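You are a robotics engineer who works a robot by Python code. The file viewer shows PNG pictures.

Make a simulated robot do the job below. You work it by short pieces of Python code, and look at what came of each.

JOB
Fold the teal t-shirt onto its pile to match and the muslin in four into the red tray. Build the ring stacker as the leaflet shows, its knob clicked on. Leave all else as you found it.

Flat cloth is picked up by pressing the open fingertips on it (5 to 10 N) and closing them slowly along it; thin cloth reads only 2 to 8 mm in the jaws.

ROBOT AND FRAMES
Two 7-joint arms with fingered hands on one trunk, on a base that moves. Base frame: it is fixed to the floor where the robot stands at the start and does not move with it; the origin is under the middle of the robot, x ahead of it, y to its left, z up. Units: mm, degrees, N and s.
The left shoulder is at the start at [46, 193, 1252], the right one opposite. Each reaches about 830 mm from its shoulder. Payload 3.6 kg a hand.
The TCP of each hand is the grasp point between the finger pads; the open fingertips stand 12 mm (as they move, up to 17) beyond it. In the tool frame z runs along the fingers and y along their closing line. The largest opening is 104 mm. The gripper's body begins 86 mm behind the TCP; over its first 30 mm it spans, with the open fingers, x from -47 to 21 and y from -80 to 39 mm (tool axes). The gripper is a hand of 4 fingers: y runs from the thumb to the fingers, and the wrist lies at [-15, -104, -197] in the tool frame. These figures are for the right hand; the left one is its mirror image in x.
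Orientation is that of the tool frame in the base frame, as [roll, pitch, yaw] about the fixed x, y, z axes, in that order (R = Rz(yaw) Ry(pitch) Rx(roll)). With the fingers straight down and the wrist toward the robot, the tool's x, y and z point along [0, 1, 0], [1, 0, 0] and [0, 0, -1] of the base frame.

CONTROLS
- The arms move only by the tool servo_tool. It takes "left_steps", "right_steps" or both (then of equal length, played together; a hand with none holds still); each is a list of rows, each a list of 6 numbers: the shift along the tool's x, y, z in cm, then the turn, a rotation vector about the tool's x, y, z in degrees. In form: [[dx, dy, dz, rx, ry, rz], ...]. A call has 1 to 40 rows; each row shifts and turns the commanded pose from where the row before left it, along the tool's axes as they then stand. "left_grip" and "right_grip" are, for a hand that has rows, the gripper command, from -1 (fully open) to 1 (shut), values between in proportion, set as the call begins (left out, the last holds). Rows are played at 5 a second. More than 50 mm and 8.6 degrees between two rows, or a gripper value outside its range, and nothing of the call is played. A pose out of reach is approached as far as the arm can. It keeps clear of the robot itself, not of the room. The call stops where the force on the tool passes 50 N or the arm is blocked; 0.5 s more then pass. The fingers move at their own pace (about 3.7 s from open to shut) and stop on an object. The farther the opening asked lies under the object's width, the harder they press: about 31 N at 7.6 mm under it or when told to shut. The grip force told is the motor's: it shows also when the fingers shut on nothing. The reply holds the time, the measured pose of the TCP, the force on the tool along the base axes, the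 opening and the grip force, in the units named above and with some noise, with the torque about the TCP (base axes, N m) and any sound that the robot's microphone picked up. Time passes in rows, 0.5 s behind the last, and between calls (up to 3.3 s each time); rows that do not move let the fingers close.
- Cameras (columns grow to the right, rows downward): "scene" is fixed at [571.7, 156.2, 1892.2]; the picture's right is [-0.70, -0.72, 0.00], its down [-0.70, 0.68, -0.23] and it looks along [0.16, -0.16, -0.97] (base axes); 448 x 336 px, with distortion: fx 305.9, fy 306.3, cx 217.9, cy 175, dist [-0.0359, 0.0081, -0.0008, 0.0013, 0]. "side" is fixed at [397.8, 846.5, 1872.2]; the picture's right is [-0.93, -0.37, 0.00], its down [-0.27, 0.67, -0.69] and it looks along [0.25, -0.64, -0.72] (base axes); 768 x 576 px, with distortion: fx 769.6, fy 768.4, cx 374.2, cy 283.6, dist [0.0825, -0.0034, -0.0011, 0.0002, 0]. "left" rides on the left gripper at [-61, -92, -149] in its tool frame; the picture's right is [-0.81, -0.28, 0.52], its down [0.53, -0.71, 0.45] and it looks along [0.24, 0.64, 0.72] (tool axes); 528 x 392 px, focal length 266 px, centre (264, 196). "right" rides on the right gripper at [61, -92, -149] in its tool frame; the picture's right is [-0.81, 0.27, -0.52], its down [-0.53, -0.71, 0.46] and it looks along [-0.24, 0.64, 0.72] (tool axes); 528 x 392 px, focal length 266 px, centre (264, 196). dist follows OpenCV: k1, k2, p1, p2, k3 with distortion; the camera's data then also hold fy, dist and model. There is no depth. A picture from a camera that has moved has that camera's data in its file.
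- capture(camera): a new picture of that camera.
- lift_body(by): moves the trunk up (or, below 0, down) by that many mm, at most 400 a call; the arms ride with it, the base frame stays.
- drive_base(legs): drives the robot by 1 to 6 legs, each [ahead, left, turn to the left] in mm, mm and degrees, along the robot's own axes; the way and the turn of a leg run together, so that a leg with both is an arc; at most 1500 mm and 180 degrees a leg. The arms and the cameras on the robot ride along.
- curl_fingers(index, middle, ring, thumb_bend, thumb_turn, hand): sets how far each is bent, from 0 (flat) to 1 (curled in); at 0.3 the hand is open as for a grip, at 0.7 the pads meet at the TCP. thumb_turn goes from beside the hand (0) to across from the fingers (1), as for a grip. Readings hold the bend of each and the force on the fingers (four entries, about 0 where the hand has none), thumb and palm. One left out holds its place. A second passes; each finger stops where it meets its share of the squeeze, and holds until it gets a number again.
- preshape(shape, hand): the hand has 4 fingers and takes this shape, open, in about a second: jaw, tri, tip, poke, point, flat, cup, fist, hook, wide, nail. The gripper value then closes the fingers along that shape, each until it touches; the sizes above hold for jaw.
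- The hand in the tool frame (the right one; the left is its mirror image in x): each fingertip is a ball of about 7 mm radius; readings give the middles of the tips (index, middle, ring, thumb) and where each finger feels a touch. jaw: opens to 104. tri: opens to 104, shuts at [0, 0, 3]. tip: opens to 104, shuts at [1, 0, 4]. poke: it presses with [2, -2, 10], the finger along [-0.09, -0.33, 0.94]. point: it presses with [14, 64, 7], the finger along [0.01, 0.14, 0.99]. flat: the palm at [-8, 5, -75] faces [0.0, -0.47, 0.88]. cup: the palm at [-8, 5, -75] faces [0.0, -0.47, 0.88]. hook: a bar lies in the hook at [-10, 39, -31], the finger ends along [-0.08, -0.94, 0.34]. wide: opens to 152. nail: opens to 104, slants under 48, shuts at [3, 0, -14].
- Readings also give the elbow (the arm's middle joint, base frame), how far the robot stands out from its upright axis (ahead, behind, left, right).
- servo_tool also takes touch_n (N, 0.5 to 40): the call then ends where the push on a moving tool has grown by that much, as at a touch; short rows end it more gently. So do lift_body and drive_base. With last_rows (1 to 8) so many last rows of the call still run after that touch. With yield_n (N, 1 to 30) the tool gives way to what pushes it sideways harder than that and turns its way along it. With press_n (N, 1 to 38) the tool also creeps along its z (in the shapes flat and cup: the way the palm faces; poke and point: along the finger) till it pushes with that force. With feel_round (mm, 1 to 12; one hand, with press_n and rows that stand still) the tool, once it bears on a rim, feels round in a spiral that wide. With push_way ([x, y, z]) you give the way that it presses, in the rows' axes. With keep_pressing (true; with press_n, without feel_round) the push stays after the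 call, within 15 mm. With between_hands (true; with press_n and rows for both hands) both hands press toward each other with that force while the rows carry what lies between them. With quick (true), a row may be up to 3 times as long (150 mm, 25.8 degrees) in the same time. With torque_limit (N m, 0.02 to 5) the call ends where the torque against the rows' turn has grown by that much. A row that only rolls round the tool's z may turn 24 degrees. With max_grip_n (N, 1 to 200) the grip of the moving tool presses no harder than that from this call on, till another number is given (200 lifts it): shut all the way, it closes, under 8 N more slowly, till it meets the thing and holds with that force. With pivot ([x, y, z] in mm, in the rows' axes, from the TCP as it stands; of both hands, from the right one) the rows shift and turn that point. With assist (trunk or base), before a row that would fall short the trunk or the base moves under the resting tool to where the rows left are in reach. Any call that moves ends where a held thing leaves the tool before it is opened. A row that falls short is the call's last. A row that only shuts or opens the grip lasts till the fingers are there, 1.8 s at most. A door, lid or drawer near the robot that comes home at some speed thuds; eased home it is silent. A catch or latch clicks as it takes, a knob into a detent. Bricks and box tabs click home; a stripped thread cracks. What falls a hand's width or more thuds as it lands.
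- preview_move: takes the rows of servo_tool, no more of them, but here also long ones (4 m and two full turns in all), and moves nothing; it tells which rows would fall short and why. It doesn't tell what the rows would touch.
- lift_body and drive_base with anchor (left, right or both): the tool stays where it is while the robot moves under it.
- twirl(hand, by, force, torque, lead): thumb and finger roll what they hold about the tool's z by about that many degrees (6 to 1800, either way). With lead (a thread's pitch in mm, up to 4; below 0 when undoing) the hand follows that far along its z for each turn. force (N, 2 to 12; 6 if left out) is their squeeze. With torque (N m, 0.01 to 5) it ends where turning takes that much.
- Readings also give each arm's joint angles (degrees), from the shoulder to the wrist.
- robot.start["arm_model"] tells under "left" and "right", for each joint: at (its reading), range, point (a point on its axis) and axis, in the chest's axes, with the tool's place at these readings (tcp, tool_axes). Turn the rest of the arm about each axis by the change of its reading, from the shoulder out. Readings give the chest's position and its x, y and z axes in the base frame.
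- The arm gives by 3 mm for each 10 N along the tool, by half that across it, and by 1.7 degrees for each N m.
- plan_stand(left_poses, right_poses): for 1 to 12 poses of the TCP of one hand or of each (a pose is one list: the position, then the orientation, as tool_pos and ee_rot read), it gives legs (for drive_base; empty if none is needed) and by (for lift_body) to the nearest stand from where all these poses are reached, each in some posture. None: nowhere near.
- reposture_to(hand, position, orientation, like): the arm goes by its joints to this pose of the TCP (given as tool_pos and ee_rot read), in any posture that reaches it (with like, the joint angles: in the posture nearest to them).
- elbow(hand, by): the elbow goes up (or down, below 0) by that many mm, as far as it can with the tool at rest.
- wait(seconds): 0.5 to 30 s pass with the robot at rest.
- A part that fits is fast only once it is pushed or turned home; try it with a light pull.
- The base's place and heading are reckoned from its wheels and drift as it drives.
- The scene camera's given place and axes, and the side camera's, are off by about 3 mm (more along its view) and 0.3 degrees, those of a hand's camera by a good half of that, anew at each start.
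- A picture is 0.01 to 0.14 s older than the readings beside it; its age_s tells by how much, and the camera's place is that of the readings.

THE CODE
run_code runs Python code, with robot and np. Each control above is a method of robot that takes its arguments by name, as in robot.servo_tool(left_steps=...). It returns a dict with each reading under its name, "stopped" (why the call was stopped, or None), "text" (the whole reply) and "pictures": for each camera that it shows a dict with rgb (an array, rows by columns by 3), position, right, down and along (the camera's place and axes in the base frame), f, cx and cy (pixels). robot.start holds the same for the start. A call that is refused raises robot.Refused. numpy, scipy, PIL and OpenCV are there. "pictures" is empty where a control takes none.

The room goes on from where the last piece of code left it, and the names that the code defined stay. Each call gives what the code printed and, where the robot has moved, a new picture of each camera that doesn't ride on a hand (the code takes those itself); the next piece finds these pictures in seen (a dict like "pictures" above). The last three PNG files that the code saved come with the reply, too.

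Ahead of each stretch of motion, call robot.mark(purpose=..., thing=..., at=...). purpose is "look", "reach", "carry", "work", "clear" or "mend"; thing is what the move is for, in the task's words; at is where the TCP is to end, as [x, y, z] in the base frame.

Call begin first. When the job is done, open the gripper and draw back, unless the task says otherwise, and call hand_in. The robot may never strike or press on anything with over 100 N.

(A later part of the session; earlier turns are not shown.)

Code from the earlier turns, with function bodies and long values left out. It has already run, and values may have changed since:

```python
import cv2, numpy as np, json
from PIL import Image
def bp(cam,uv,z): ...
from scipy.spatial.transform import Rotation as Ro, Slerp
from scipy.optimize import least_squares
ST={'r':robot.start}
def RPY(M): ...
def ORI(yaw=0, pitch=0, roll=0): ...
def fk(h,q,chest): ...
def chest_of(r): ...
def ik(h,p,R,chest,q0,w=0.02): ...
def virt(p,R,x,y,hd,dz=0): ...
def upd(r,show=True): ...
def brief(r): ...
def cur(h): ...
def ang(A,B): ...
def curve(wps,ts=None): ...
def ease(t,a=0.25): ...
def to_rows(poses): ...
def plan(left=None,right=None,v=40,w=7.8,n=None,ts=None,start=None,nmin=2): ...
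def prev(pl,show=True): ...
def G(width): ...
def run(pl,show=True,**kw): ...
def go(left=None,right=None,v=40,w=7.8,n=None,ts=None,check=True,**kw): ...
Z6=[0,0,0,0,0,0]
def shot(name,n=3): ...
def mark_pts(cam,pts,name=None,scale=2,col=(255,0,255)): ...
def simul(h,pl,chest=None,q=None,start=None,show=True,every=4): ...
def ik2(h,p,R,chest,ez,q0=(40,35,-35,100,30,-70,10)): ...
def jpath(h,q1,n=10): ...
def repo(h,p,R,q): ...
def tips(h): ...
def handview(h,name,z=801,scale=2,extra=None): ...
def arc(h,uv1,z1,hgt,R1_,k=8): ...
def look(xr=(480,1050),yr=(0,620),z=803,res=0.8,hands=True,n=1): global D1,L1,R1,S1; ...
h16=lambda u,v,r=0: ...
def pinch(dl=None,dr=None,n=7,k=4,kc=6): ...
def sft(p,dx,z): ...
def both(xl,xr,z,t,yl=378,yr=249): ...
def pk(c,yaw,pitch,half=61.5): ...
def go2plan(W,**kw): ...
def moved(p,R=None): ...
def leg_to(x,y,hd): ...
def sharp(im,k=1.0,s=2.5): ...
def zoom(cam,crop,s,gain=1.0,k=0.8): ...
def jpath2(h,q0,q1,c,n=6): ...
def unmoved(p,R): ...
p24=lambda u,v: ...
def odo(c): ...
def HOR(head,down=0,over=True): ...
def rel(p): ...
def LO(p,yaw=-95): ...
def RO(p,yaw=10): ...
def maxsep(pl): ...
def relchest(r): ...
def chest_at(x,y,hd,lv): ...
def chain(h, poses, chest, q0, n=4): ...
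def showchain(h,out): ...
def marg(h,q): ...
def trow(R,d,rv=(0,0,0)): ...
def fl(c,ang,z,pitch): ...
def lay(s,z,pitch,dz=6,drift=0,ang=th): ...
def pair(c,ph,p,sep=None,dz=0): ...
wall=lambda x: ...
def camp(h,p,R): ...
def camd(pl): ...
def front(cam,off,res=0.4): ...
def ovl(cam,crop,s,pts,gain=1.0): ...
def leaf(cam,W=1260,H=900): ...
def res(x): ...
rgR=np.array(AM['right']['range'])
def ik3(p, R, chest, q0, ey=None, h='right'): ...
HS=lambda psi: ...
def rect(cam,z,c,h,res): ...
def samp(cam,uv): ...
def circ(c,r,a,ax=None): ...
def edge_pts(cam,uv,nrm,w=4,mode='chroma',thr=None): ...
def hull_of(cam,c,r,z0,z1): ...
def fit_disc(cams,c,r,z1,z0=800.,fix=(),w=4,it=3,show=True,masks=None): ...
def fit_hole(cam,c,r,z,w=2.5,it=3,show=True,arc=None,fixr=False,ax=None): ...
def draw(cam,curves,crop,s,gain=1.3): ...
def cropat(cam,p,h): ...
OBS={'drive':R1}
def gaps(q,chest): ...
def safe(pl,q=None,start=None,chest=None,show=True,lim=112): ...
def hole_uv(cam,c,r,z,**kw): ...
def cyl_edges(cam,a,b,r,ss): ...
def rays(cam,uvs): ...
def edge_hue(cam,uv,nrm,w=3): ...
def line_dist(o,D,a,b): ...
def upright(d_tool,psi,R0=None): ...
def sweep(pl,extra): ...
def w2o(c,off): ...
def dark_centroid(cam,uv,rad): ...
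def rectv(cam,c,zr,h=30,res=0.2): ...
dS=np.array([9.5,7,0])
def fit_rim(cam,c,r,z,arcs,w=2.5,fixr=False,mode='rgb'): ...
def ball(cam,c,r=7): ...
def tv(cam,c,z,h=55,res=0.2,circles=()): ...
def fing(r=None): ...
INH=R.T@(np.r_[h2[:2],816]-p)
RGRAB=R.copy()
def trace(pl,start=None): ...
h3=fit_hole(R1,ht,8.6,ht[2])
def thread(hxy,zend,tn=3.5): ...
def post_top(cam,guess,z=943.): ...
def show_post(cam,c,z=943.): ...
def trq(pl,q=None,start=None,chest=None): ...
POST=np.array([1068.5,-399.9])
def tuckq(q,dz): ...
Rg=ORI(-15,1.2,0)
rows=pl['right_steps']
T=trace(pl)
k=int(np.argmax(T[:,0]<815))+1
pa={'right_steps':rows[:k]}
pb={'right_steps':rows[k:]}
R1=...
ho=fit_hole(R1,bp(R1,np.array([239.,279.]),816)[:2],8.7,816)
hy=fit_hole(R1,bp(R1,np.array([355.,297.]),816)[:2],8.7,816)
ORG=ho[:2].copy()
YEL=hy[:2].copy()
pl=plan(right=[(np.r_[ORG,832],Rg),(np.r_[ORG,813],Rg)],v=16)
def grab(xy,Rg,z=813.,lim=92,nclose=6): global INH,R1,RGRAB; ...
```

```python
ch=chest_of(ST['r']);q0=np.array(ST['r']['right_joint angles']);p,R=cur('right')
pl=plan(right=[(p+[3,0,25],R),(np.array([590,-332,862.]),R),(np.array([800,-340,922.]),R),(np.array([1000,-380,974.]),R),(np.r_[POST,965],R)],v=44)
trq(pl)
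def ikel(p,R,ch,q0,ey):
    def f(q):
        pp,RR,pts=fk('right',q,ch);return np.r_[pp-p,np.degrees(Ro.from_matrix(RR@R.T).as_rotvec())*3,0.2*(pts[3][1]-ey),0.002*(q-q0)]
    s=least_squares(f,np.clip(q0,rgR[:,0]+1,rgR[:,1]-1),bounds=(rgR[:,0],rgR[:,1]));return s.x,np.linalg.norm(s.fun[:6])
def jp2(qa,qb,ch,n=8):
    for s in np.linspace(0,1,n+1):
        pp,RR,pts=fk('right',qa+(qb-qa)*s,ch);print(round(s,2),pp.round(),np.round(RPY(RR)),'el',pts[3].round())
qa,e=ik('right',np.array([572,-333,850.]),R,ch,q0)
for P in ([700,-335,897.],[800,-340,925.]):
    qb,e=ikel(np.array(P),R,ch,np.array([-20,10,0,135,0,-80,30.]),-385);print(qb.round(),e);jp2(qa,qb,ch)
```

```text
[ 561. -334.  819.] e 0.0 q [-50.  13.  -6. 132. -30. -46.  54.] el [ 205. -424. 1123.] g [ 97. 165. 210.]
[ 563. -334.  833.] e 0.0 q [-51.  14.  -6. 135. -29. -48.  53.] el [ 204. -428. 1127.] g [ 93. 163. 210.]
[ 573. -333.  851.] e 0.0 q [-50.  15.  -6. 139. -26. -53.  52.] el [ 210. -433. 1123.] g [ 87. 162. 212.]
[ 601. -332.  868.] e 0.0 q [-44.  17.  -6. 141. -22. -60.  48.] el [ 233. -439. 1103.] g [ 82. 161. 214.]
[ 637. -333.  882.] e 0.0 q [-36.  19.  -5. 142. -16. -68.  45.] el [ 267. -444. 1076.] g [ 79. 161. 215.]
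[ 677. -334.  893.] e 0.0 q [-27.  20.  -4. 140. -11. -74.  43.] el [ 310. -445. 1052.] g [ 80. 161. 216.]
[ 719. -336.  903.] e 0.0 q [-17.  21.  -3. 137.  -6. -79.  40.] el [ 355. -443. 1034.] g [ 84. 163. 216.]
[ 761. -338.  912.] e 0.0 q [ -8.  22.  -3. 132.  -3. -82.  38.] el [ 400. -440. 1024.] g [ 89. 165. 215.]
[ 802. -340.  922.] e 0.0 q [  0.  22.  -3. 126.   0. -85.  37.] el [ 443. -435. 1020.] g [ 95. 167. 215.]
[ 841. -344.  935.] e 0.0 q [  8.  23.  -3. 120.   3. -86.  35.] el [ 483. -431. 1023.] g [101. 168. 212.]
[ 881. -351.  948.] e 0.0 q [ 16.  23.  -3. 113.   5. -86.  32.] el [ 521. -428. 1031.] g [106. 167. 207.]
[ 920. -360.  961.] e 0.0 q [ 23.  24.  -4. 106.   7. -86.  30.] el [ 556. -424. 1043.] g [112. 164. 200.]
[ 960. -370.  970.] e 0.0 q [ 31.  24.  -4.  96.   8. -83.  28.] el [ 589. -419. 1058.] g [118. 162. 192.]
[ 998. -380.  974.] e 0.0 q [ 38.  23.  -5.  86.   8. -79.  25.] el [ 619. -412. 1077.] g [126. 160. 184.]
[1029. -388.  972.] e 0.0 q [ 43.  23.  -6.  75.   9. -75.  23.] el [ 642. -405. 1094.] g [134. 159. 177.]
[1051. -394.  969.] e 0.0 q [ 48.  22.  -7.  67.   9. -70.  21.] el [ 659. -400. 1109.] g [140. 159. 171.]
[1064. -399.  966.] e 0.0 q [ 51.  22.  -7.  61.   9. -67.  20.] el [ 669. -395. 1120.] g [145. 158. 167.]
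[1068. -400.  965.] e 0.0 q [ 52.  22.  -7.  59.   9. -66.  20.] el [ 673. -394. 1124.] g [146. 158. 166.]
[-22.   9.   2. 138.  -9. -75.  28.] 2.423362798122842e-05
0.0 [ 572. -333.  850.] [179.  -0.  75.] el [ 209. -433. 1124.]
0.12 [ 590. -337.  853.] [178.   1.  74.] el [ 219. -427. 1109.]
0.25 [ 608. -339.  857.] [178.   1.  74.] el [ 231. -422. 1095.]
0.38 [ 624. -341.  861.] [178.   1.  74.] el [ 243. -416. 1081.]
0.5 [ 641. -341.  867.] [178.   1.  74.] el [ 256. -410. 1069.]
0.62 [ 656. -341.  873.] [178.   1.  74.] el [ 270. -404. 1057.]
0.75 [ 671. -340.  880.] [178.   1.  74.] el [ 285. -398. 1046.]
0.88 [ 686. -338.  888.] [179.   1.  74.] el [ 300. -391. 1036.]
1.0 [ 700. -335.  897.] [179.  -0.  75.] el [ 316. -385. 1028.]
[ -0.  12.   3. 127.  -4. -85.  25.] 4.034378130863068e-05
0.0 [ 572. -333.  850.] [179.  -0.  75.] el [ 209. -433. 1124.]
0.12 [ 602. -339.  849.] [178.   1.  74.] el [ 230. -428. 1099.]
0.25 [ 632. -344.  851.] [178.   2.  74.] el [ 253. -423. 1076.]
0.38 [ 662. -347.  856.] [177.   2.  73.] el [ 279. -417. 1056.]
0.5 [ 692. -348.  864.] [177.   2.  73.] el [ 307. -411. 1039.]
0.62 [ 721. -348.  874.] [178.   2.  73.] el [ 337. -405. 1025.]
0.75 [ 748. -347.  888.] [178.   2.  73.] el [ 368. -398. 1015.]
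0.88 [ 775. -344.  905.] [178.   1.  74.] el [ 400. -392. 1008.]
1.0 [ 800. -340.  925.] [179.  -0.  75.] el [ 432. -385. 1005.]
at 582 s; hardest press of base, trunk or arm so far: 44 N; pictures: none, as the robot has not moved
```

```python
for ym in (-295,-270):
    pl=plan(right=[(p+[1,2,20],R),(np.array([580,-318,856.]),R),(np.array([650,ym,885.]),R),(np.array([800,ym-5,925.]),R),(np.array([1000,-372,974.]),R),(np.r_[POST,965],R)],v=44)
    trq(pl);prev(pl)
```

```text
[ 561. -334.  818.] e 0.0 q [-50.  13.  -6. 132. -30. -46.  54.] el [ 205. -424. 1123.] g [ 97. 165. 210.]
[ 562. -333.  831.] e 0.0 q [-51.  14.  -6. 135. -29. -48.  54.] el [ 204. -426. 1126.] g [ 94. 165. 212.]
[ 570. -325.  848.] e 0.0 q [-50.  14.  -7. 138. -28. -52.  51.] el [ 207. -424. 1121.] g [ 96. 170. 220.]
[ 592. -312.  864.] e 0.0 q [-45.  13.  -9. 141. -27. -59.  48.] el [ 223. -418. 1101.] g [103. 182. 234.]
[ 627. -298.  877.] e 0.0 q [-36.  12. -11. 141. -24. -68.  44.] el [ 255. -406. 1068.] g [116. 196. 249.]
[ 665. -295.  890.] e 0.0 q [-27.  12. -10. 140. -20. -75.  40.] el [ 296. -400. 1041.] g [124. 202. 254.]
[ 704. -296.  901.] e 0.0 q [-18.  12.  -8. 138. -16. -80.  37.] el [ 339. -395. 1022.] g [131. 205. 255.]
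[ 744. -297.  911.] e 0.0 q [ -9.  12.  -7. 134. -12. -84.  35.] el [ 384. -390. 1010.] g [138. 208. 255.]
[ 784. -299.  921.] e 0.0 q [ -1.  12.  -6. 129. -10. -87.  33.] el [ 427. -385. 1005.] g [145. 211. 255.]
[ 822. -303.  931.] e 0.0 q [  6.  13.  -5. 123.  -7. -88.  31.] el [ 466. -381. 1006.] g [151. 212. 253.]
[ 859. -312.  943.] e 0.0 q [ 13.  14.  -4. 117.  -4. -89.  29.] el [ 503. -381. 1012.] g [153. 208. 245.]
[ 897. -326.  955.] e 0.0 q [ 20.  15.  -2. 111.  -1. -88.  27.] el [ 538. -383. 1023.] g [152. 200. 233.]
[ 934. -343.  965.] e 0.0 q [ 26.  17.  -1. 103.   1. -86.  25.] el [ 569. -386. 1037.] g [150. 191. 218.]
[ 971. -360.  972.] e 0.0 q [ 33.  18.  -1.  94.   3. -83.  23.] el [ 599. -388. 1054.] g [149. 181. 202.]
[1006. -374.  974.] e 0.0 q [ 39.  18.  -1.  83.   4. -79.  21.] el [ 625. -388. 1073.] g [151. 174. 189.]
[1033. -385.  972.] e 0.0 q [ 44.  19.  -1.  74.   4. -75.  19.] el [ 645. -386. 1091.] g [153. 169. 179.]
[1053. -393.  968.] e 0.0 q [ 48.  19.  -2.  66.   5. -71.  18.] el [ 660. -384. 1105.] g [156. 166. 172.]
[1065. -398.  966.] e 0.0 q [ 51.  19.  -2.  60.   5. -68.  17.] el [ 670. -382. 1116.] g [158. 164. 168.]
[1068. -400.  965.] e 0.0 q [ 52.  19.  -2.  59.   5. -67.  16.] el [ 673. -382. 1120.] g [159. 163. 166.]
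rows 19 every row is in reach
[ 561. -334.  818.] e 0.0 q [-50.  13.  -6. 132. -30. -46.  54.] el [ 205. -424. 1123.] g [ 97. 165. 210.]
[ 562. -332.  831.] e 0.0 q [-51.  14.  -6. 135. -29. -48.  54.] el [ 203. -426. 1127.] g [ 94. 165. 212.]
[ 571. -324.  849.] e 0.0 q [-49.  14.  -7. 138. -28. -53.  51.] el [ 208. -425. 1121.] g [ 96. 171. 220.]
[ 593. -307.  864.] e 0.0 q [-44.  12. -10. 141. -27. -60.  48.] el [ 223. -414. 1098.] g [108. 186. 239.]
[ 623. -280.  876.] e 0.0 q [-35.   9. -14. 141. -28. -68.  43.] el [ 252. -388. 1065.] g [134. 214. 267.]
[ 659. -270.  888.] e 0.0 q [-27.   7. -14. 139. -26. -75.  39.] el [ 290. -374. 1038.] g [150. 227. 279.]
[ 699. -271.  900.] e 0.0 q [-18.   7. -12. 137. -22. -80.  36.] el [ 333. -366. 1018.] g [160. 232. 280.]
[ 741. -272.  910.] e 0.0 q [ -9.   7. -10. 133. -18. -84.  33.] el [ 380. -359. 1005.] g [169. 235. 280.]
[ 782. -274.  921.] e 0.0 q [ -0.   7.  -8. 128. -15. -87.  31.] el [ 425. -353.  999.] g [177. 239. 280.]
[ 821. -278.  931.] e 0.0 q [  7.   7.  -7. 123. -12. -89.  29.] el [ 466. -350. 1001.] g [182. 239. 277.]
[ 859. -291.  943.] e 0.0 q [ 14.   9.  -4. 117.  -9. -89.  27.] el [ 503. -352. 1007.] g [181. 232. 266.]
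[ 895. -311.  955.] e 0.0 q [ 20.  11.  -2. 111.  -5. -89.  25.] el [ 536. -359. 1018.] g [176. 219. 248.]
[ 932. -333.  965.] e 0.0 q [ 26.  13.   0. 103.  -2. -87.  23.] el [ 567. -367. 1032.] g [169. 204. 227.]
[ 968. -356.  972.] e 0.0 q [ 32.  15.   2.  94.   0. -84.  20.] el [ 597. -374. 1049.] g [163. 189. 206.]
[1003. -373.  974.] e 0.0 q [ 38.  16.   2.  84.   2. -80.  18.] el [ 623. -377. 1069.] g [162. 179. 190.]
[1032. -385.  972.] e 0.0 q [ 44.  17.   2.  74.   2. -75.  17.] el [ 645. -377. 1087.] g [162. 172. 179.]
[1052. -393.  968.] e 0.0 q [ 48.  17.   1.  66.   3. -71.  16.] el [ 660. -376. 1103.] g [164. 169. 172.]
[1064. -398.  966.] e 0.0 q [ 51.  17.   1.  61.   3. -68.  15.] el [ 670. -375. 1114.] g [165. 167. 168.]
[1068. -400.  965.] e 0.0 q [ 52.  17.   1.  59.   3. -67.  15.] el [ 674. -375. 1118.] g [166. 166. 166.]
rows 19 every row is in reach
at 582 s; hardest press of base, trunk or arm so far: 44 N; pictures: scene, side
```

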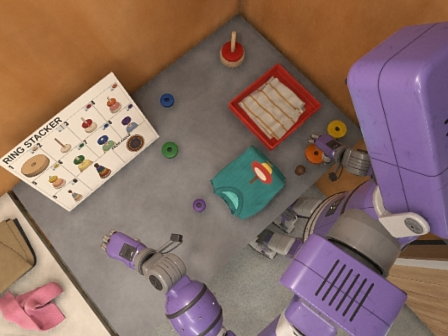

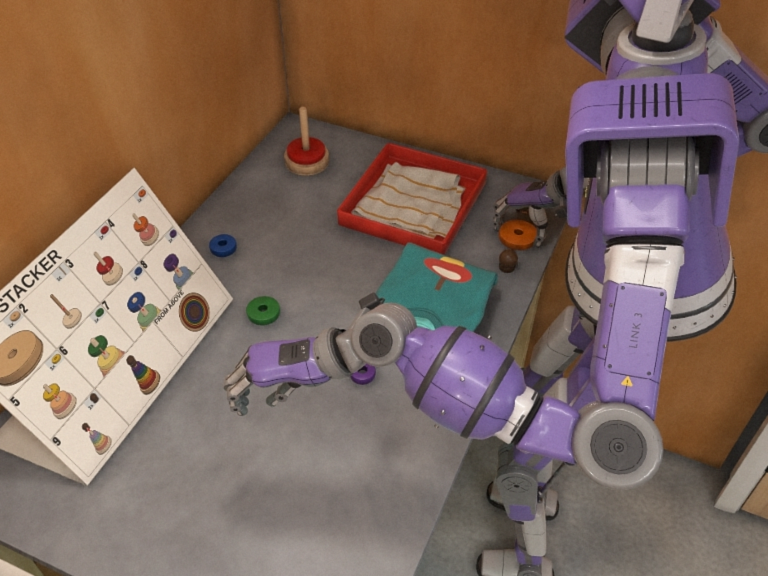

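```python
ym=-290
pl=plan(right=[(p+[1,2,20],R),(np.array([580,-317,856.]),R),(np.array([650,ym,886.]),R),(np.array([800,ym-5,925.]),R),(np.array([1000,-372,975.]),R),(np.r_[POST,965],R)],v=44)
robot.mark(purpose='carry',thing='orange ring',at=[1068.5,-399.9,879.])
def hover_check():
    global R1,h3
    R1=shot('right',4);Image.fromarray(cv2.resize(R1['rgb'],None,fx=2,fy=2,interpolation=cv2.INTER_CUBIC)).save('h.png')
    p,R=cur('right');ht=p+R@INH;h3=fit_hole(R1,ht,8.6,ht[2]);print('expected',ht.round(2),'post',POST)
    b=fit_rim(R1,(1069,-400),50,822.5,[(70,160)],fixr=True);print('base',b.round(2))
    a,e=rectv(R1,POST,(810,990),h=45,res=0.25);Do=w2o(shot('side',5),dS);a2,e=rectv(Do,POST,(810,990),h=55,res=0.25)
    Image.fromarray(np.hstack([a,a2])).save('v.png')
if safe(pl,lim=92) and prev(pl):
    r=run(pl);fing();hover_check()
```

```text
safe True gaps elbow/bulb/wrist [ 94. 164. 166.] lowest [1003. 1057. 1013.] margin 3.0 err 0.0 end q [ 52.  19.  -1.  59.   4. -67.  16.] elbow [ 673. -380. 1119.]
rows 19 every row is in reach
t 586.8 stopped: None
  l [772.5, 335.1, 1008.4] [158.2, 0.0, 113.6] F [-0.4, -1.1, 0.0] w 24.1 gf 0.0 q [-4, 50, 7, 118, 17, -53, 41] elb [324.0, 300.0, 1112.0]
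  r [1067.9, -402.2, 964.3] [178.8, 0.2, 74.7] F [-0.3, -0.2, -1.1] w 70.0 gf 10.0 q [52, 19, -2, 58, 4, -67, 17] elb [673.0, -382.0, 1120.0]
  * right_touch : [[8.2, 38.3, 3.9], [-8.8, 38.1, 4.4], None, [0.9, -36.9, 3.2]]
  * right joints allow a turn about the tool's z of : [50.0, -50.0]
  * hardest press of base, trunk or arm so far : 44 N
  * stops so far : 1
tips [[8.6, 42.7, 3.8], [-8.3, 43.8, 4.1], [-24.5, -4.0, -64.4], [-0.2, -42.3, 3.6]] w 70.0 ff [4.5, 4.5, 0.0, 0.0, 9.2, 0.1] touch [[8.2, 38.3, 3.9], [-8.8, 38.1, 4.4], None, [0.9, -36.9, 3.2]]
hole [1068.01 -402.26    8.63] res 0.08
expected [1068.08 -402.37  966.8 ] post [1068.5 -399.9]
base [1069.41 -399.17   50.  ]
at 587 s; hardest press of base, trunk or arm so far: 44 N; pictures: scene, side, h.png, v.png
```

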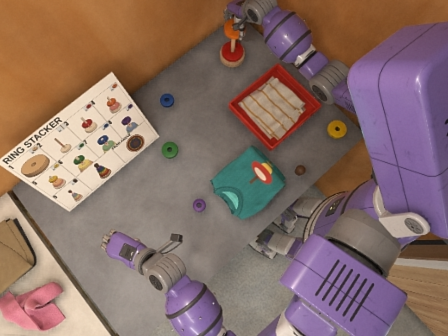

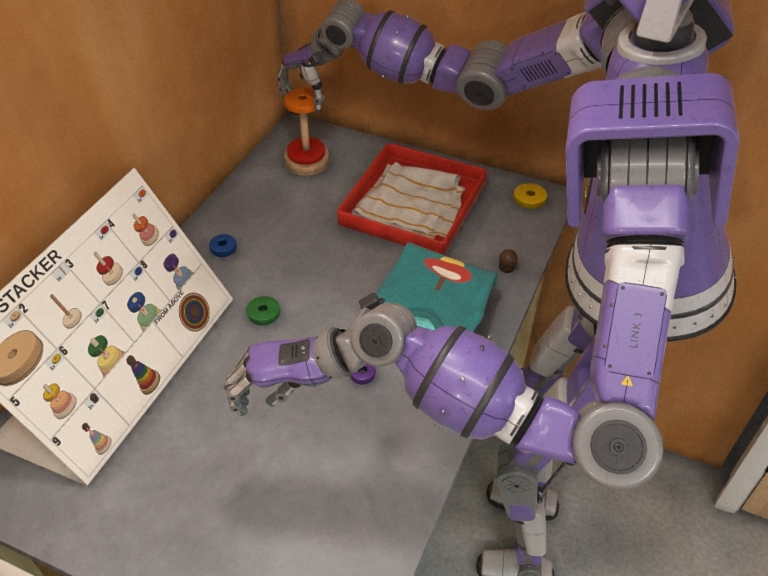

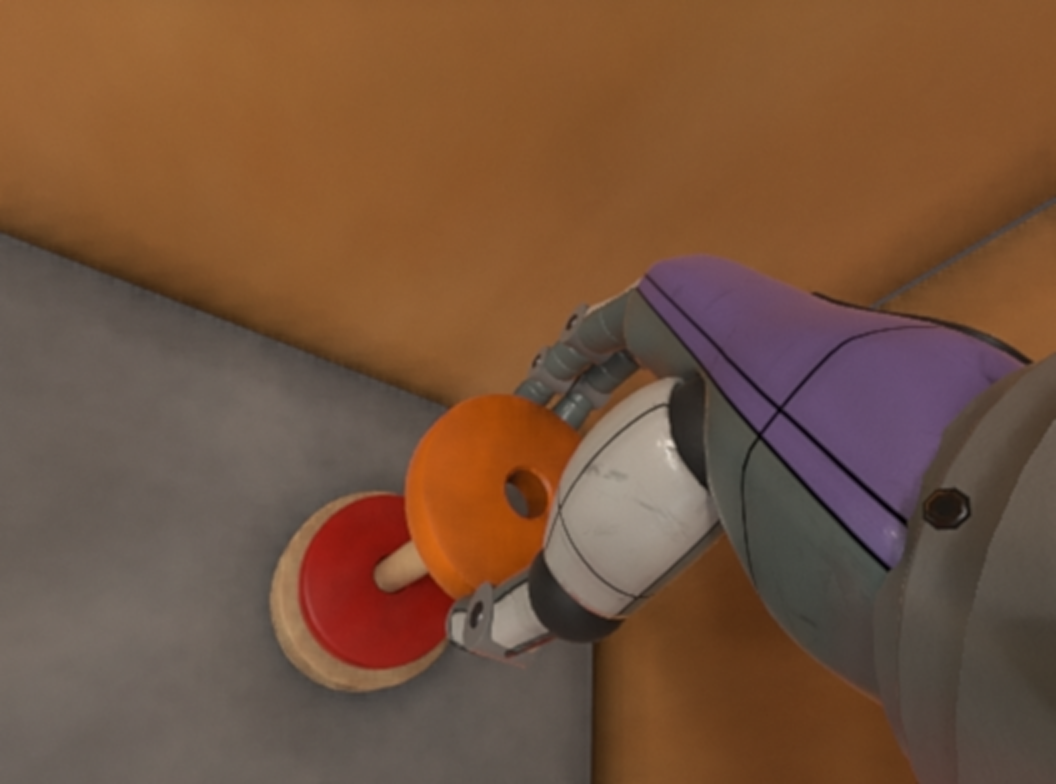

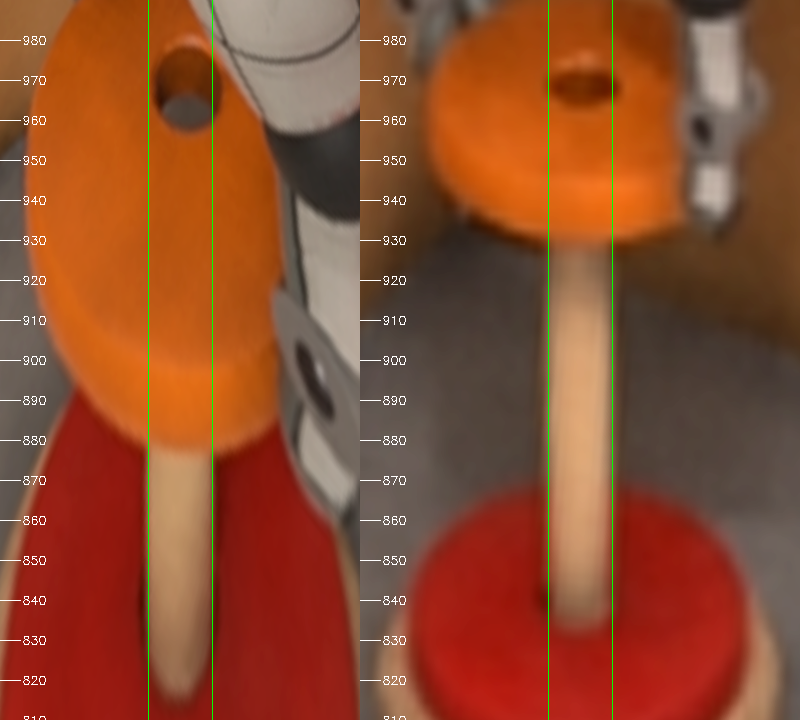

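```python
r=thread(h3[:2],877)
R1=shot('right',3)
Image.fromarray(cv2.resize(R1['rgb'],None,fx=2,fy=2,interpolation=cv2.INTER_CUBIC)).save('h.png')
```

```text
safe True gaps elbow/bulb/wrist [160. 165. 168.] lowest [1115. 1090. 1072.] margin 16.0 err 0.0 end q [ 52.  17.  -3.  41.   3. -50.  18.] elbow [ 675. -369. 1118.]
t 591.2 stopped: None
  l [772.6, 335.1, 1008.4] [158.2, 0.0, 113.6] F [-0.3, -1.1, 0.3] w 24.1 gf 0.1 q [-4, 50, 7, 118, 17, -53, 41] elb [324.0, 300.0, 1112.0]
  r [1068.7, -399.5, 877.6] [178.8, 0.2, 74.7] F [-0.4, -0.1, -0.7] w 70.7 gf 10.3 q [52, 16, -3, 41, 2, -50, 18] elb [675.0, -369.0, 1118.0]
  * right_touch : [[8.4, 38.5, 3.4], [-8.5, 39.0, 3.7], None, [0.3, -37.0, 2.6]]
  * right joints allow a turn about the tool's z of : [30.0, -30.0]
  * hardest press of base, trunk or arm so far : 44 N
  * stops so far : 1
tips [[8.6, 42.7, 3.8], [-8.3, 43.8, 4.1], [-24.5, -4.0, -64.4], [-0.2, -42.3, 3.6]] w 70.7 ff [4.8, 4.7, 0.0, 0.0, 9.6, 0.0] touch [[8.4, 38.5, 3.4], [-8.5, 39.0, 3.7], None, [0.3, -37.0, 2.6]]
at 591 s; hardest press of base, trunk or arm so far: 44 N; pictures: scene, side, h.png
```

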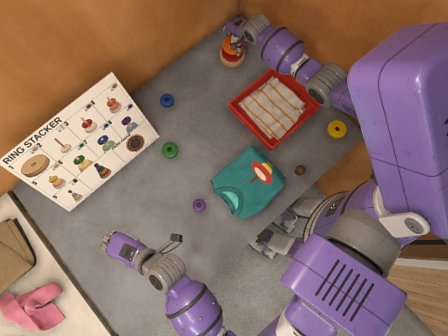

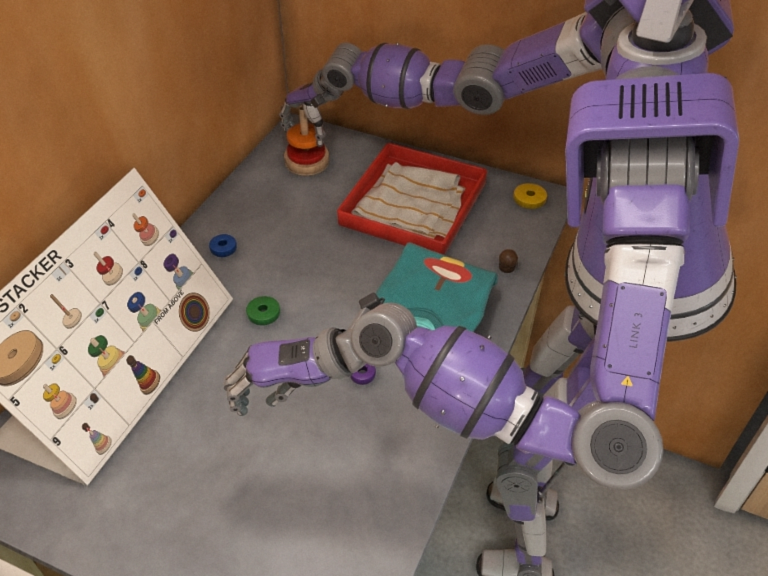

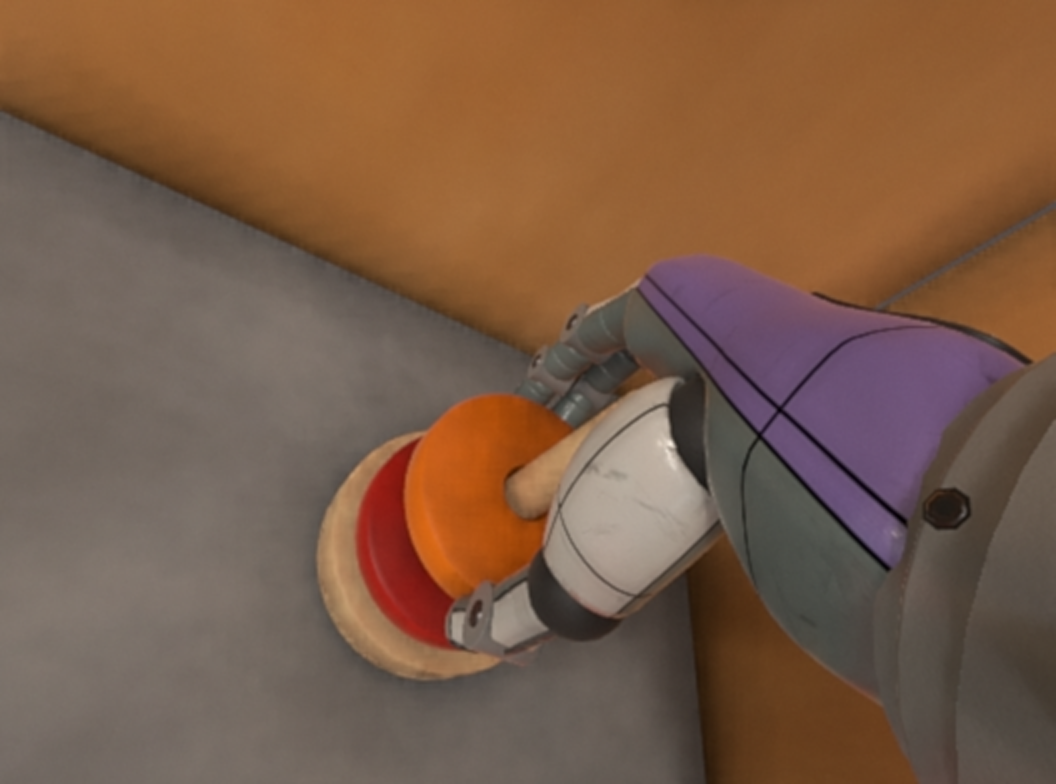

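```python
ch=chest_of(ST['r']);q0=np.array(ST['r']['right_joint angles']);p,R=cur('right')
Ry=ORI(-10,1.2,0)
plA=plan(right=[(p+[0,0,45],R),(p+[-3,0,85],R),(np.array([1000,-385,978.]),R),(np.array([770,-375,935.]),ORI(-13,1.2,0))],v=44)
trq(plA);safe(plA);qa,sa=safe.end
for P in ([580,-461,868.],):
    qb,e=ikel(np.array(P),Ry,ch,np.array([-50,2,30,138,26,-46,5.]),-385);print(qb.round(),e,np.round(gaps(qb,ch)[:3]));jp2(qa,qb,ch)
pl2=plan(right=[(np.r_[YEL,832],Ry),(np.r_[YEL,813],Ry)],v=16,start={'right':(np.array(P),Ry)});trq(pl2,q=qb,start=(np.array(P),Ry))
```

```text
[1069. -400.  884.] e 0.0 q [ 52.  17.  -3.  43.   3. -51.  18.] el [ 674. -370. 1117.] g [170. 169. 168.]
[1069. -400.  902.] e 0.0 q [ 51.  17.  -2.  48.   3. -55.  18.] el [ 672. -373. 1115.] g [167. 168. 168.]
[1068. -400.  934.] e 0.0 q [ 51.  18.  -2.  54.   4. -61.  17.] el [ 671. -377. 1116.] g [163. 166. 168.]
[1062. -399.  966.] e 0.0 q [ 50.  19.  -2.  61.   4. -68.  17.] el [ 668. -382. 1114.] g [158. 164. 168.]
[1022. -389.  977.] e 0.0 q [ 42.  19.  -0.  78.   4. -77.  19.] el [ 638. -389. 1085.] g [150. 166. 177.]
[ 981. -383.  978.] e 0.0 q [ 34.  19.   1.  91.   5. -82.  20.] el [ 606. -396. 1062.] g [141. 165. 180.]
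[ 942. -381.  977.] e 0.0 q [ 27.  20.   3. 101.   5. -86.  21.] el [ 576. -403. 1045.] g [134. 161. 180.]
[ 903. -378.  973.] e 0.0 q [ 21.  19.   5. 110.   5. -88.  22.] el [ 543. -408. 1032.] g [126. 159. 180.]
[ 864. -377.  967.] e 0.0 q [ 13.  19.   6. 118.   6. -90.  22.] el [ 507. -413. 1021.] g [120. 156. 179.]
[ 825. -376.  957.] e 0.0 q [  5.  18.   8. 125.   6. -89.  23.] el [ 466. -416. 1015.] g [116. 153. 178.]
[ 795. -375.  946.] e 0.0 q [ -1.  17.   9. 130.   5. -87.  23.] el [ 431. -417. 1014.] g [113. 151. 176.]
[ 776. -375.  938.] e 0.0 q [ -6.  17.  10. 132.   5. -85.  23.] el [ 408. -417. 1015.] g [112. 150. 175.]
[ 770. -375.  935.] e 0.0 q [ -7.  16.  10. 133.   5. -84.  23.] el [ 400. -417. 1015.] g [111. 149. 175.]
safe False gaps elbow/bulb/wrist [111. 149. 168.] lowest [1014. 1084. 1079.] margin 11.0 err 0.0 end q [ -7.  16.  10. 133.   5. -84.  23.] elbow [ 400. -417. 1015.]
[-49.   2.  33. 135.  30. -46.  -3.] 4.203871915259613e-05 [135.  99.  75.]
0.0 [ 770. -375.  935.] [179.   0.  77.] el [ 400. -417. 1015.]
0.12 [ 750. -378.  917.] [180.  -1.  79.] el [ 372. -414. 1019.]
0.25 [ 728. -383.  902.] [-180.   -2.   80.] el [ 343. -411. 1025.]
0.38 [ 706. -390.  889.] [-179.   -3.   81.] el [ 316. -407. 1034.]
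0.5 [ 682. -400.  879.] [-179.   -3.   82.] el [ 289. -403. 1046.]
0.62 [ 658. -412.  872.] [-180.   -3.   82.] el [ 263. -399. 1060.]
0.75 [ 632. -426.  867.] [180.  -3.  81.] el [ 239. -395. 1077.]
0.88 [ 606. -442.  866.] [179.  -2.  81.] el [ 216. -390. 1096.]
1.0 [ 580. -461.  868.] [179.   0.  80.] el [ 196. -385. 1118.]
[ 577. -461.  862.] e 0.0 q [-49.   2.  32. 134.  30. -45.  -3.] el [ 195. -384. 1118.] g [136.  99.  75.]
[ 572. -461.  848.] e 0.0 q [-49.   2.  31. 131.  30. -42.  -5.] el [ 193. -381. 1119.] g [139. 100.  74.]
[ 569. -461.  834.] e 0.0 q [-49.   2.  30. 128.  30. -39.  -6.] el [ 195. -380. 1116.] g [140. 100.  74.]
[ 569. -461.  819.] e 0.0 q [-48.   2.  29. 125.  29. -37.  -7.] el [ 199. -379. 1112.] g [141. 101.  74.]
[ 569. -461.  813.] e 0.0 q [-47.   2.  29. 124.  29. -37.  -7.] el [ 200. -379. 1110.] g [141. 101.  74.]
at 591 s; hardest press of base, trunk or arm so far: 44 N; pictures: none, as the robot has not moved
```

```python
Ry=ORI(-12,1.2,0)
plA=plan(right=[(p+[0,0,45],R),(p+[-3,0,87],R),(np.array([1000,-382,980.]),R),(np.array([775,-368,938.]),ORI(-14,1.2,0))],v=44)
print(trace(plA).round()[:7])
ok=safe(plA,lim=110) and prev(plA)
if ok:
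    robot.mark(purpose='clear',thing='orange ring',at=[1068.5,-399.9,965.])
    r=run({'right_steps':[Z6]*2},right_grip=-1.0);fing()
    if r['right_gripper_width']>85:
        robot.mark(purpose='reach',thing='yellow ring',at=[569.3,-461.4,813.])
        r=run(plA)
        ch=chest_of(ST['r']);qa=np.array(ST['r']['right_joint angles']);P=np.array([579,-460,868.])
        qb,e=ikel(P,Ry,ch,np.array([-50,2,30,138,26,-46,5.]),-385);print(qb.round(),e,np.round(gaps(qb,ch)[:3]));jp2(qa,qb,ch)
        R1=shot('right',3);OBS['w1']=R1
        Image.fromarray(cv2.resize(R1['rgb'],None,fx=2,fy=2,interpolation=cv2.INTER_CUBIC)).save('h.png')
```

```text
[[1069. -400.  884.]
 [1069. -400.  902.]
 [1069. -400.  934.]
 [1064. -399.  967.]
 [1026. -388.  978.]
 [ 984. -380.  980.]
 [ 946. -376.  979.]]
safe True gaps elbow/bulb/wrist [116. 157. 168.] lowest [1012. 1085. 1079.] margin 11.0 err 0.0 end q [ -5.  16.   8. 133.   3. -85.  25.] elbow [ 409. -413. 1013.]
rows 13 every row is in reach
t 593.6 stopped: None
  l [772.5, 335.1, 1008.4] [158.2, 0.0, 113.6] F [-0.5, -1.1, -0.1] w 24.1 gf 0.1 q [-4, 50, 7, 118, 17, -53, 41] elb [324.0, 300.0, 1112.0]
  r [1068.2, -399.7, 877.2] [178.8, 0.2, 74.7] F [-0.4, -0.2, -0.5] w 97.7 gf 0.1 q [52, 17, -3, 41, 2, -50, 18] elb [674.0, -369.0, 1118.0]
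  * left_mean force : [-0.35, -1.04, 0.13]
  * right_mean force : [-0.54, -0.24, -0.41]
  * right joints allow a turn about the tool's z of : [30.0, -30.0]
  * hardest press of base, trunk or arm so far : 44 N
  * stops so far : 1
tips [[8.2, 59.0, 3.6], [-8.6, 59.3, 4.4], [-24.2, -6.9, -55.9], [0.2, -60.2, 0.4]] w 97.7 ff [0.0, 0.1, 0.1, 0.0, 0.0, 0.0] touch [[8.4, 38.5, 3.4], [-8.5, 39.0, 3.7], None, [0.3, -37.0, 2.6]]
t 597.1 stopped: None
  l [772.5, 335.1, 1008.4] [158.2, 0.0, 113.6] F [-0.2, -1.1, 0.3] w 24.1 gf 0.0 q [-4, 50, 7, 118, 17, -53, 41] elb [324.0, 300.0, 1112.0]
  r [774.5, -369.2, 937.5] [178.9, -0.2, 76.1] F [-0.7, -0.3, -0.3] w 97.7 gf 0.1 q [-6, 18, 8, 133, 4, -85, 26] elb [409.1, -422.0, 1016.0]
  * right joints allow a turn about the tool's z of : [60.0, -250.0]
  * hardest press of base, trunk or arm so far : 44 N
  * stops so far : 1
[-49.   2.  32. 135.  27. -46.   1.] 1.6945670388715146e-05 [135. 102.  80.]
0.0 [ 775. -369.  938.] [179.  -0.  76.] el [ 409. -422. 1016.]
0.12 [ 754. -372.  919.] [180.  -2.  78.] el [ 379. -419. 1019.]
0.25 [ 732. -377.  903.] [-180.   -3.   79.] el [ 349. -415. 1024.]
0.38 [ 709. -385.  890.] [-179.   -3.   80.] el [ 320. -410. 1033.]
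0.5 [ 685. -395.  879.] [-179.   -4.   80.] el [ 292. -406. 1045.]
0.62 [ 660. -408.  872.] [-180.   -4.   80.] el [ 265. -401. 1060.]
0.75 [ 634. -423.  867.] [-180.   -3.   79.] el [ 239. -396. 1077.]
0.88 [ 607. -440.  866.] [179.  -2.  79.] el [ 216. -391. 1097.]
1.0 [ 579. -460.  868.] [179.   0.  78.] el [ 194. -385. 1120.]
at 599 s; hardest press of base, trunk or arm so far: 44 N; pictures: scene, side, h.png
```

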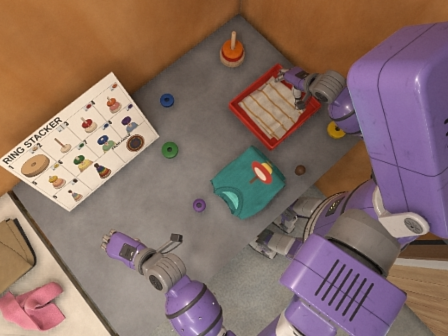

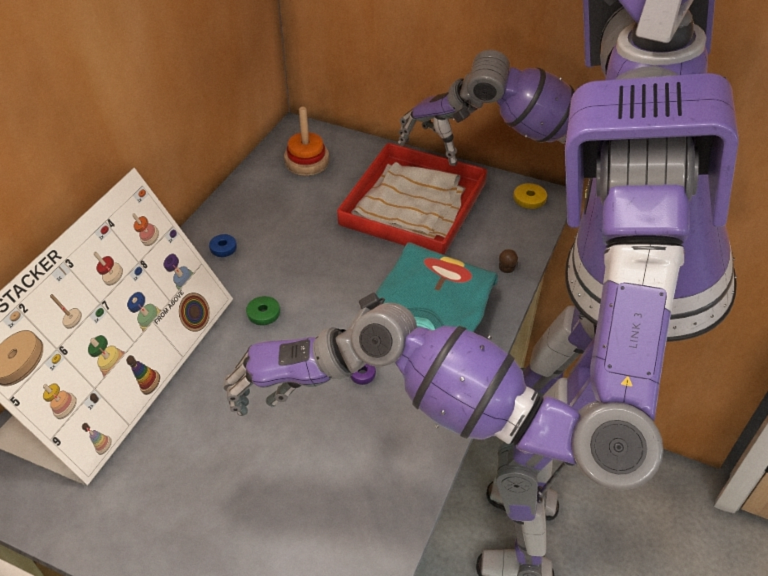

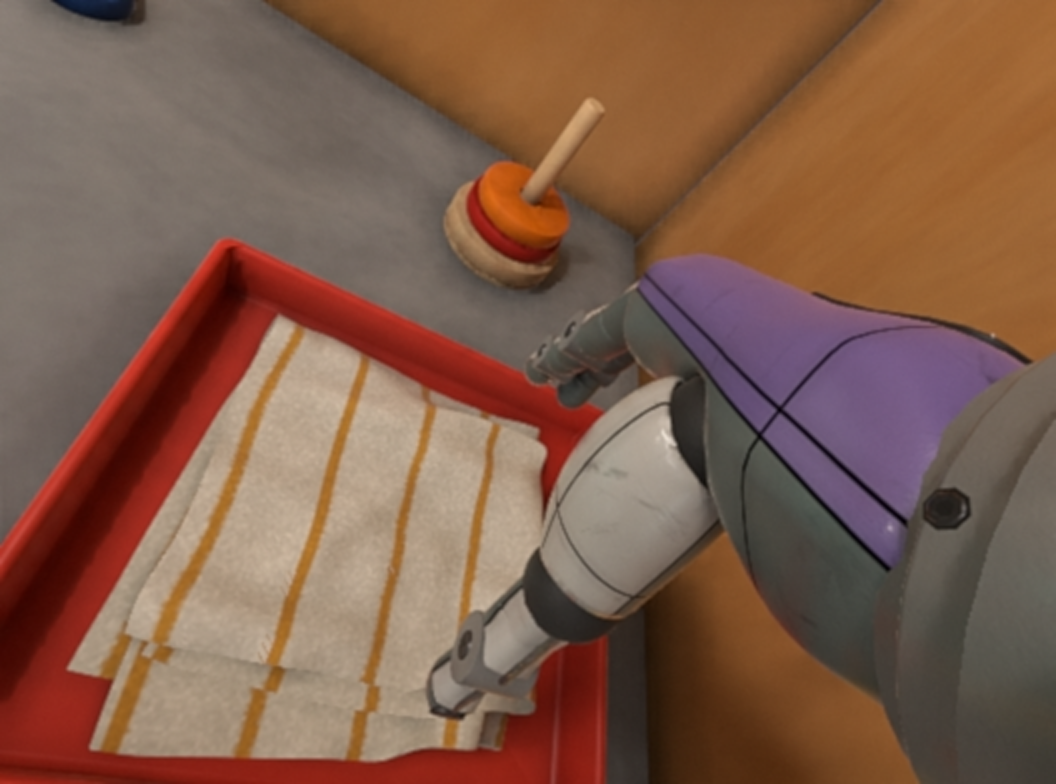

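```python
r=repo('right',P,Ry,qb)
print(np.round(gaps(np.array(r['right_joint angles']),chest_of(r))[:3]))
R1=shot('right',3);OBS['yel_hover']=R1
Image.fromarray(cv2.resize(R1['rgb'],None,fx=2,fy=2,interpolation=cv2.INTER_CUBIC)).save('h.png')
hy=fit_hole(R1,YEL,8.6,816)
Image.fromarray(tv(R1,hy,801,h=110,res=0.3,circles=[hy])).save('t1.png')
```

```text
t 603.4 stopped: None
  l [772.5, 335.1, 1008.5] [158.1, 0.0, 113.6] F [-0.2, -0.9, 0.4] w 24.1 gf 0.2 q [-4, 50, 7, 118, 17, -53, 41] elb [324.0, 300.0, 1112.0]
  r [579.0, -459.7, 868.6] [178.8, -0.2, 77.9] F [-0.3, -0.2, -0.5] w 97.7 gf 0.1 q [-50, 3, 32, 135, 27, -46, 2] elb [194.0, -387.0, 1121.0]
  * hardest press of base, trunk or arm so far : 44 N
  * stops so far : 1
[133. 101.  79.]
hole [ 569.39 -463.38    8.55] res 0.06
at 606 s; hardest press of base, trunk or arm so far: 44 N; pictures: scene, side, h.png, t1.png
```

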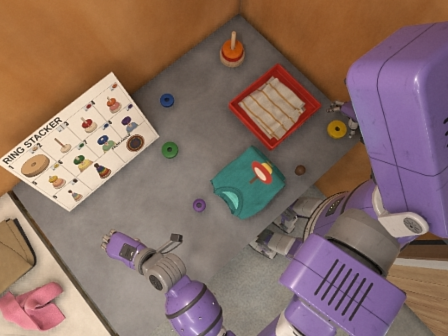

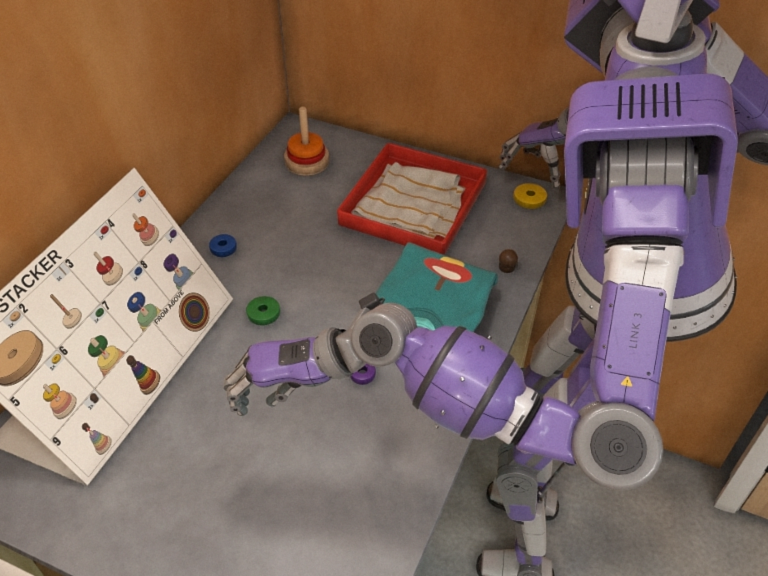

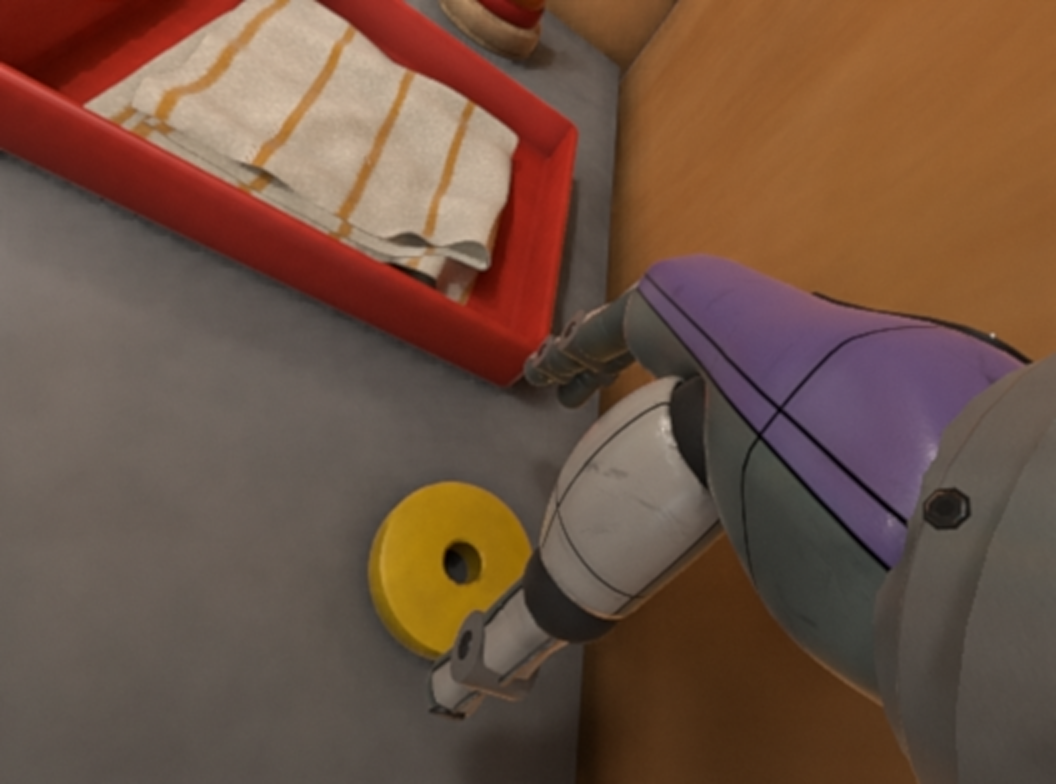

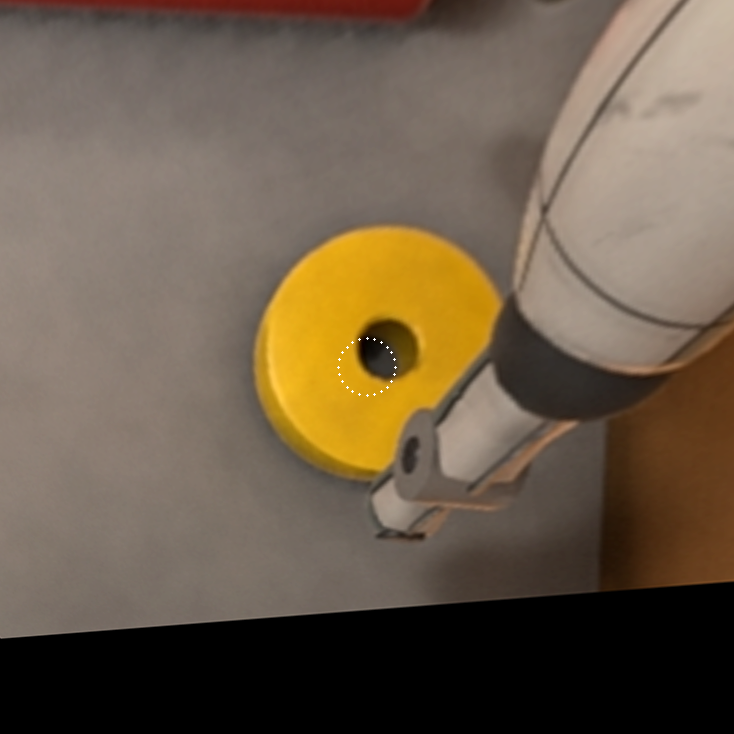

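```python
YEL=hy[:2].copy()
r=grab(YEL,Ry,z=812.5,nclose=7);OBS['yel_grab']=R1
p,R=cur('right');Rp=ORI(-15,1.2,0)
pl=plan(right=[(p+[1,2,22],R),(np.array([590,-448,862.]),R),(np.array([660,-405,893.]),ORI(-14,1.2,0)),(np.array([800,-372,932.]),Rp),(np.array([1000,-386,975.]),Rp),(np.r_[POST,965],Rp)],v=44)
trq(pl)
```

```text
safe True gaps elbow/bulb/wrist [133. 100.  76.] lowest [1112. 1049. 1007.] margin 10.0 err 0.0 end q [-48.   3.  28. 124.  26. -36.  -2.] elbow [ 200. -383. 1112.]
rows 5 every row is in reach
t 609.6 stopped: None
  l [772.5, 335.0, 1008.5] [158.1, 0.0, 113.6] F [-0.2, -1.1, 0.4] w 24.1 gf 0.0 q [-4, 50, 7, 118, 17, -53, 41] elb [324.0, 300.0, 1112.0]
  r [569.3, -463.8, 812.2] [178.8, 0.1, 78.0] F [-0.5, -0.2, -0.2] w 97.7 gf 0.0 q [-48, 3, 28, 124, 26, -36, -2] elb [200.0, -383.0, 1112.0]
  * right joints allow a turn about the tool's z of : [10.0, -40.0]
  * hardest press of base, trunk or arm so far : 44 N
  * stops so far : 1
[[ 628.8 -468.1  809.8]
 [ 625.6 -484.6  809.1]
 [ 556.4 -485.7  868. ]
 [ 510.5 -451.1  810.5]]
t 613.0 stopped: None
  l [772.5, 335.2, 1008.4] [158.2, 0.0, 113.6] F [-0.3, -0.9, 0.3] w 24.1 gf 0.0 q [-4, 50, 7, 118, 17, -53, 41] elb [324.0, 300.0, 1112.0]
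  r [569.0, -463.8, 812.6] [179.0, 0.1, 78.0] F [-1.2, -0.2, 1.0] w 62.3 gf 10.0 q [-48, 3, 28, 124, 26, -36, -1] elb [200.0, -383.0, 1112.0]
  * left_mean force : [-0.16, -1.04, 0.27]
  * right_mean force : [-1.1, -0.08, 1.04]
  * right_touch : [[9.1, 32.9, 4.3], [-7.4, 33.7, 4.1], None, [1.7, -35.0, 4.6]]
  * right joints allow a turn about the tool's z of : [10.0, -40.0]
  * hardest press of base, trunk or arm so far : 44 N
  * stops so far : 1
tips [[7.9, 36.5, 4.3], [-8.1, 38.0, 3.5], [-25.4, -4.7, -64.9], [-0.1, -39.0, 3.0]] w 62.3 ff [4.8, 4.4, 0.0, 0.0, 10.7, 0.1] touch [[9.1, 32.9, 4.3], [-7.4, 33.7, 4.1], None, [1.7, -35.0, 4.6]]
hole [ 568.82 -463.03    8.56] res 0.08
hole top in tool [ 0.71 -0.28 -3.41]
[ 569. -464.  818.] e 0.0 q [-48.   3.  28. 125.  26. -37.  -1.] el [ 199. -384. 1114.] g [136. 100.  76.]
[ 570. -462.  832.] e 0.0 q [-49.   3.  29. 128.  26. -39.  -0.] el [ 195. -384. 1117.] g [136. 101.  77.]
[ 579. -455.  851.] e 0.0 q [-48.   2.  29. 133.  25. -44.   1.] el [ 197. -381. 1115.] g [139. 106.  84.]
[ 601. -440.  870.] e 0.0 q [-44.   1.  29. 137.  20. -51.   4.] el [ 211. -373. 1097.] g [147. 120. 101.]
[ 634. -418.  884.] e 0.0 q [-36.  -0.  26. 139.  13. -60.   6.] el [ 240. -360. 1067.] g [162. 141. 127.]
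[ 671. -401.  897.] e 0.0 q [-28.  -0.  22. 140.   8. -68.   8.] el [ 279. -353. 1040.] g [171. 156. 146.]
[ 709. -388.  909.] e 0.0 q [-18.   1.  19. 138.   4. -75.   9.] el [ 325. -349. 1018.] g [176. 167. 162.]
[ 750. -378.  919.] e 0.0 q [ -9.   2.  17. 134.   0. -81.  10.] el [ 374. -346. 1004.] g [181. 177. 174.]
[ 790. -372.  930.] e 0.0 q [ -0.   3.  15. 129.  -2. -84.  11.] el [ 422. -345.  998.] g [184. 183. 182.]
[ 831. -372.  940.] e 0.0 q [  8.   5.  14. 123.  -2. -86.  11.] el [ 467. -347. 1000.] g [185. 184. 184.]
[ 872. -374.  952.] e 0.0 q [ 16.   6.  13. 115.  -3. -87.  11.] el [ 510. -349. 1008.] g [185. 184. 184.]
[ 914. -377.  963.] e 0.0 q [ 23.   8.  13. 107.  -3. -86.  10.] el [ 550. -350. 1021.] g [185. 184. 182.]
[ 955. -381.  971.] e 0.0 q [ 31.   9.  12.  97.  -3. -84.  10.] el [ 587. -351. 1039.] g [186. 182. 180.]
[ 996. -385.  975.] e 0.0 q [ 38.  10.  11.  86.  -3. -80.  10.] el [ 620. -352. 1060.] g [187. 181. 178.]
[1027. -390.  973.] e 0.0 q [ 44.  11.  10.  76.  -3. -76.  10.] el [ 644. -352. 1080.] g [187. 179. 174.]
[1050. -396.  969.] e 0.0 q [ 48.  12.  10.  67.  -3. -71.   9.] el [ 661. -354. 1098.] g [186. 177. 170.]
[1064. -399.  966.] e 0.0 q [ 51.  13.  10.  61.  -3. -68.   9.] el [ 672. -354. 1110.] g [186. 175. 167.]
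[1068. -400.  965.] e 0.0 q [ 52.  13.   9.  59.  -4. -67.   9.] el [ 676. -355. 1114.] g [186. 174. 166.]
at 613 s; hardest press of base, trunk or arm so far: 44 N; pictures: scene, side, h.png
```

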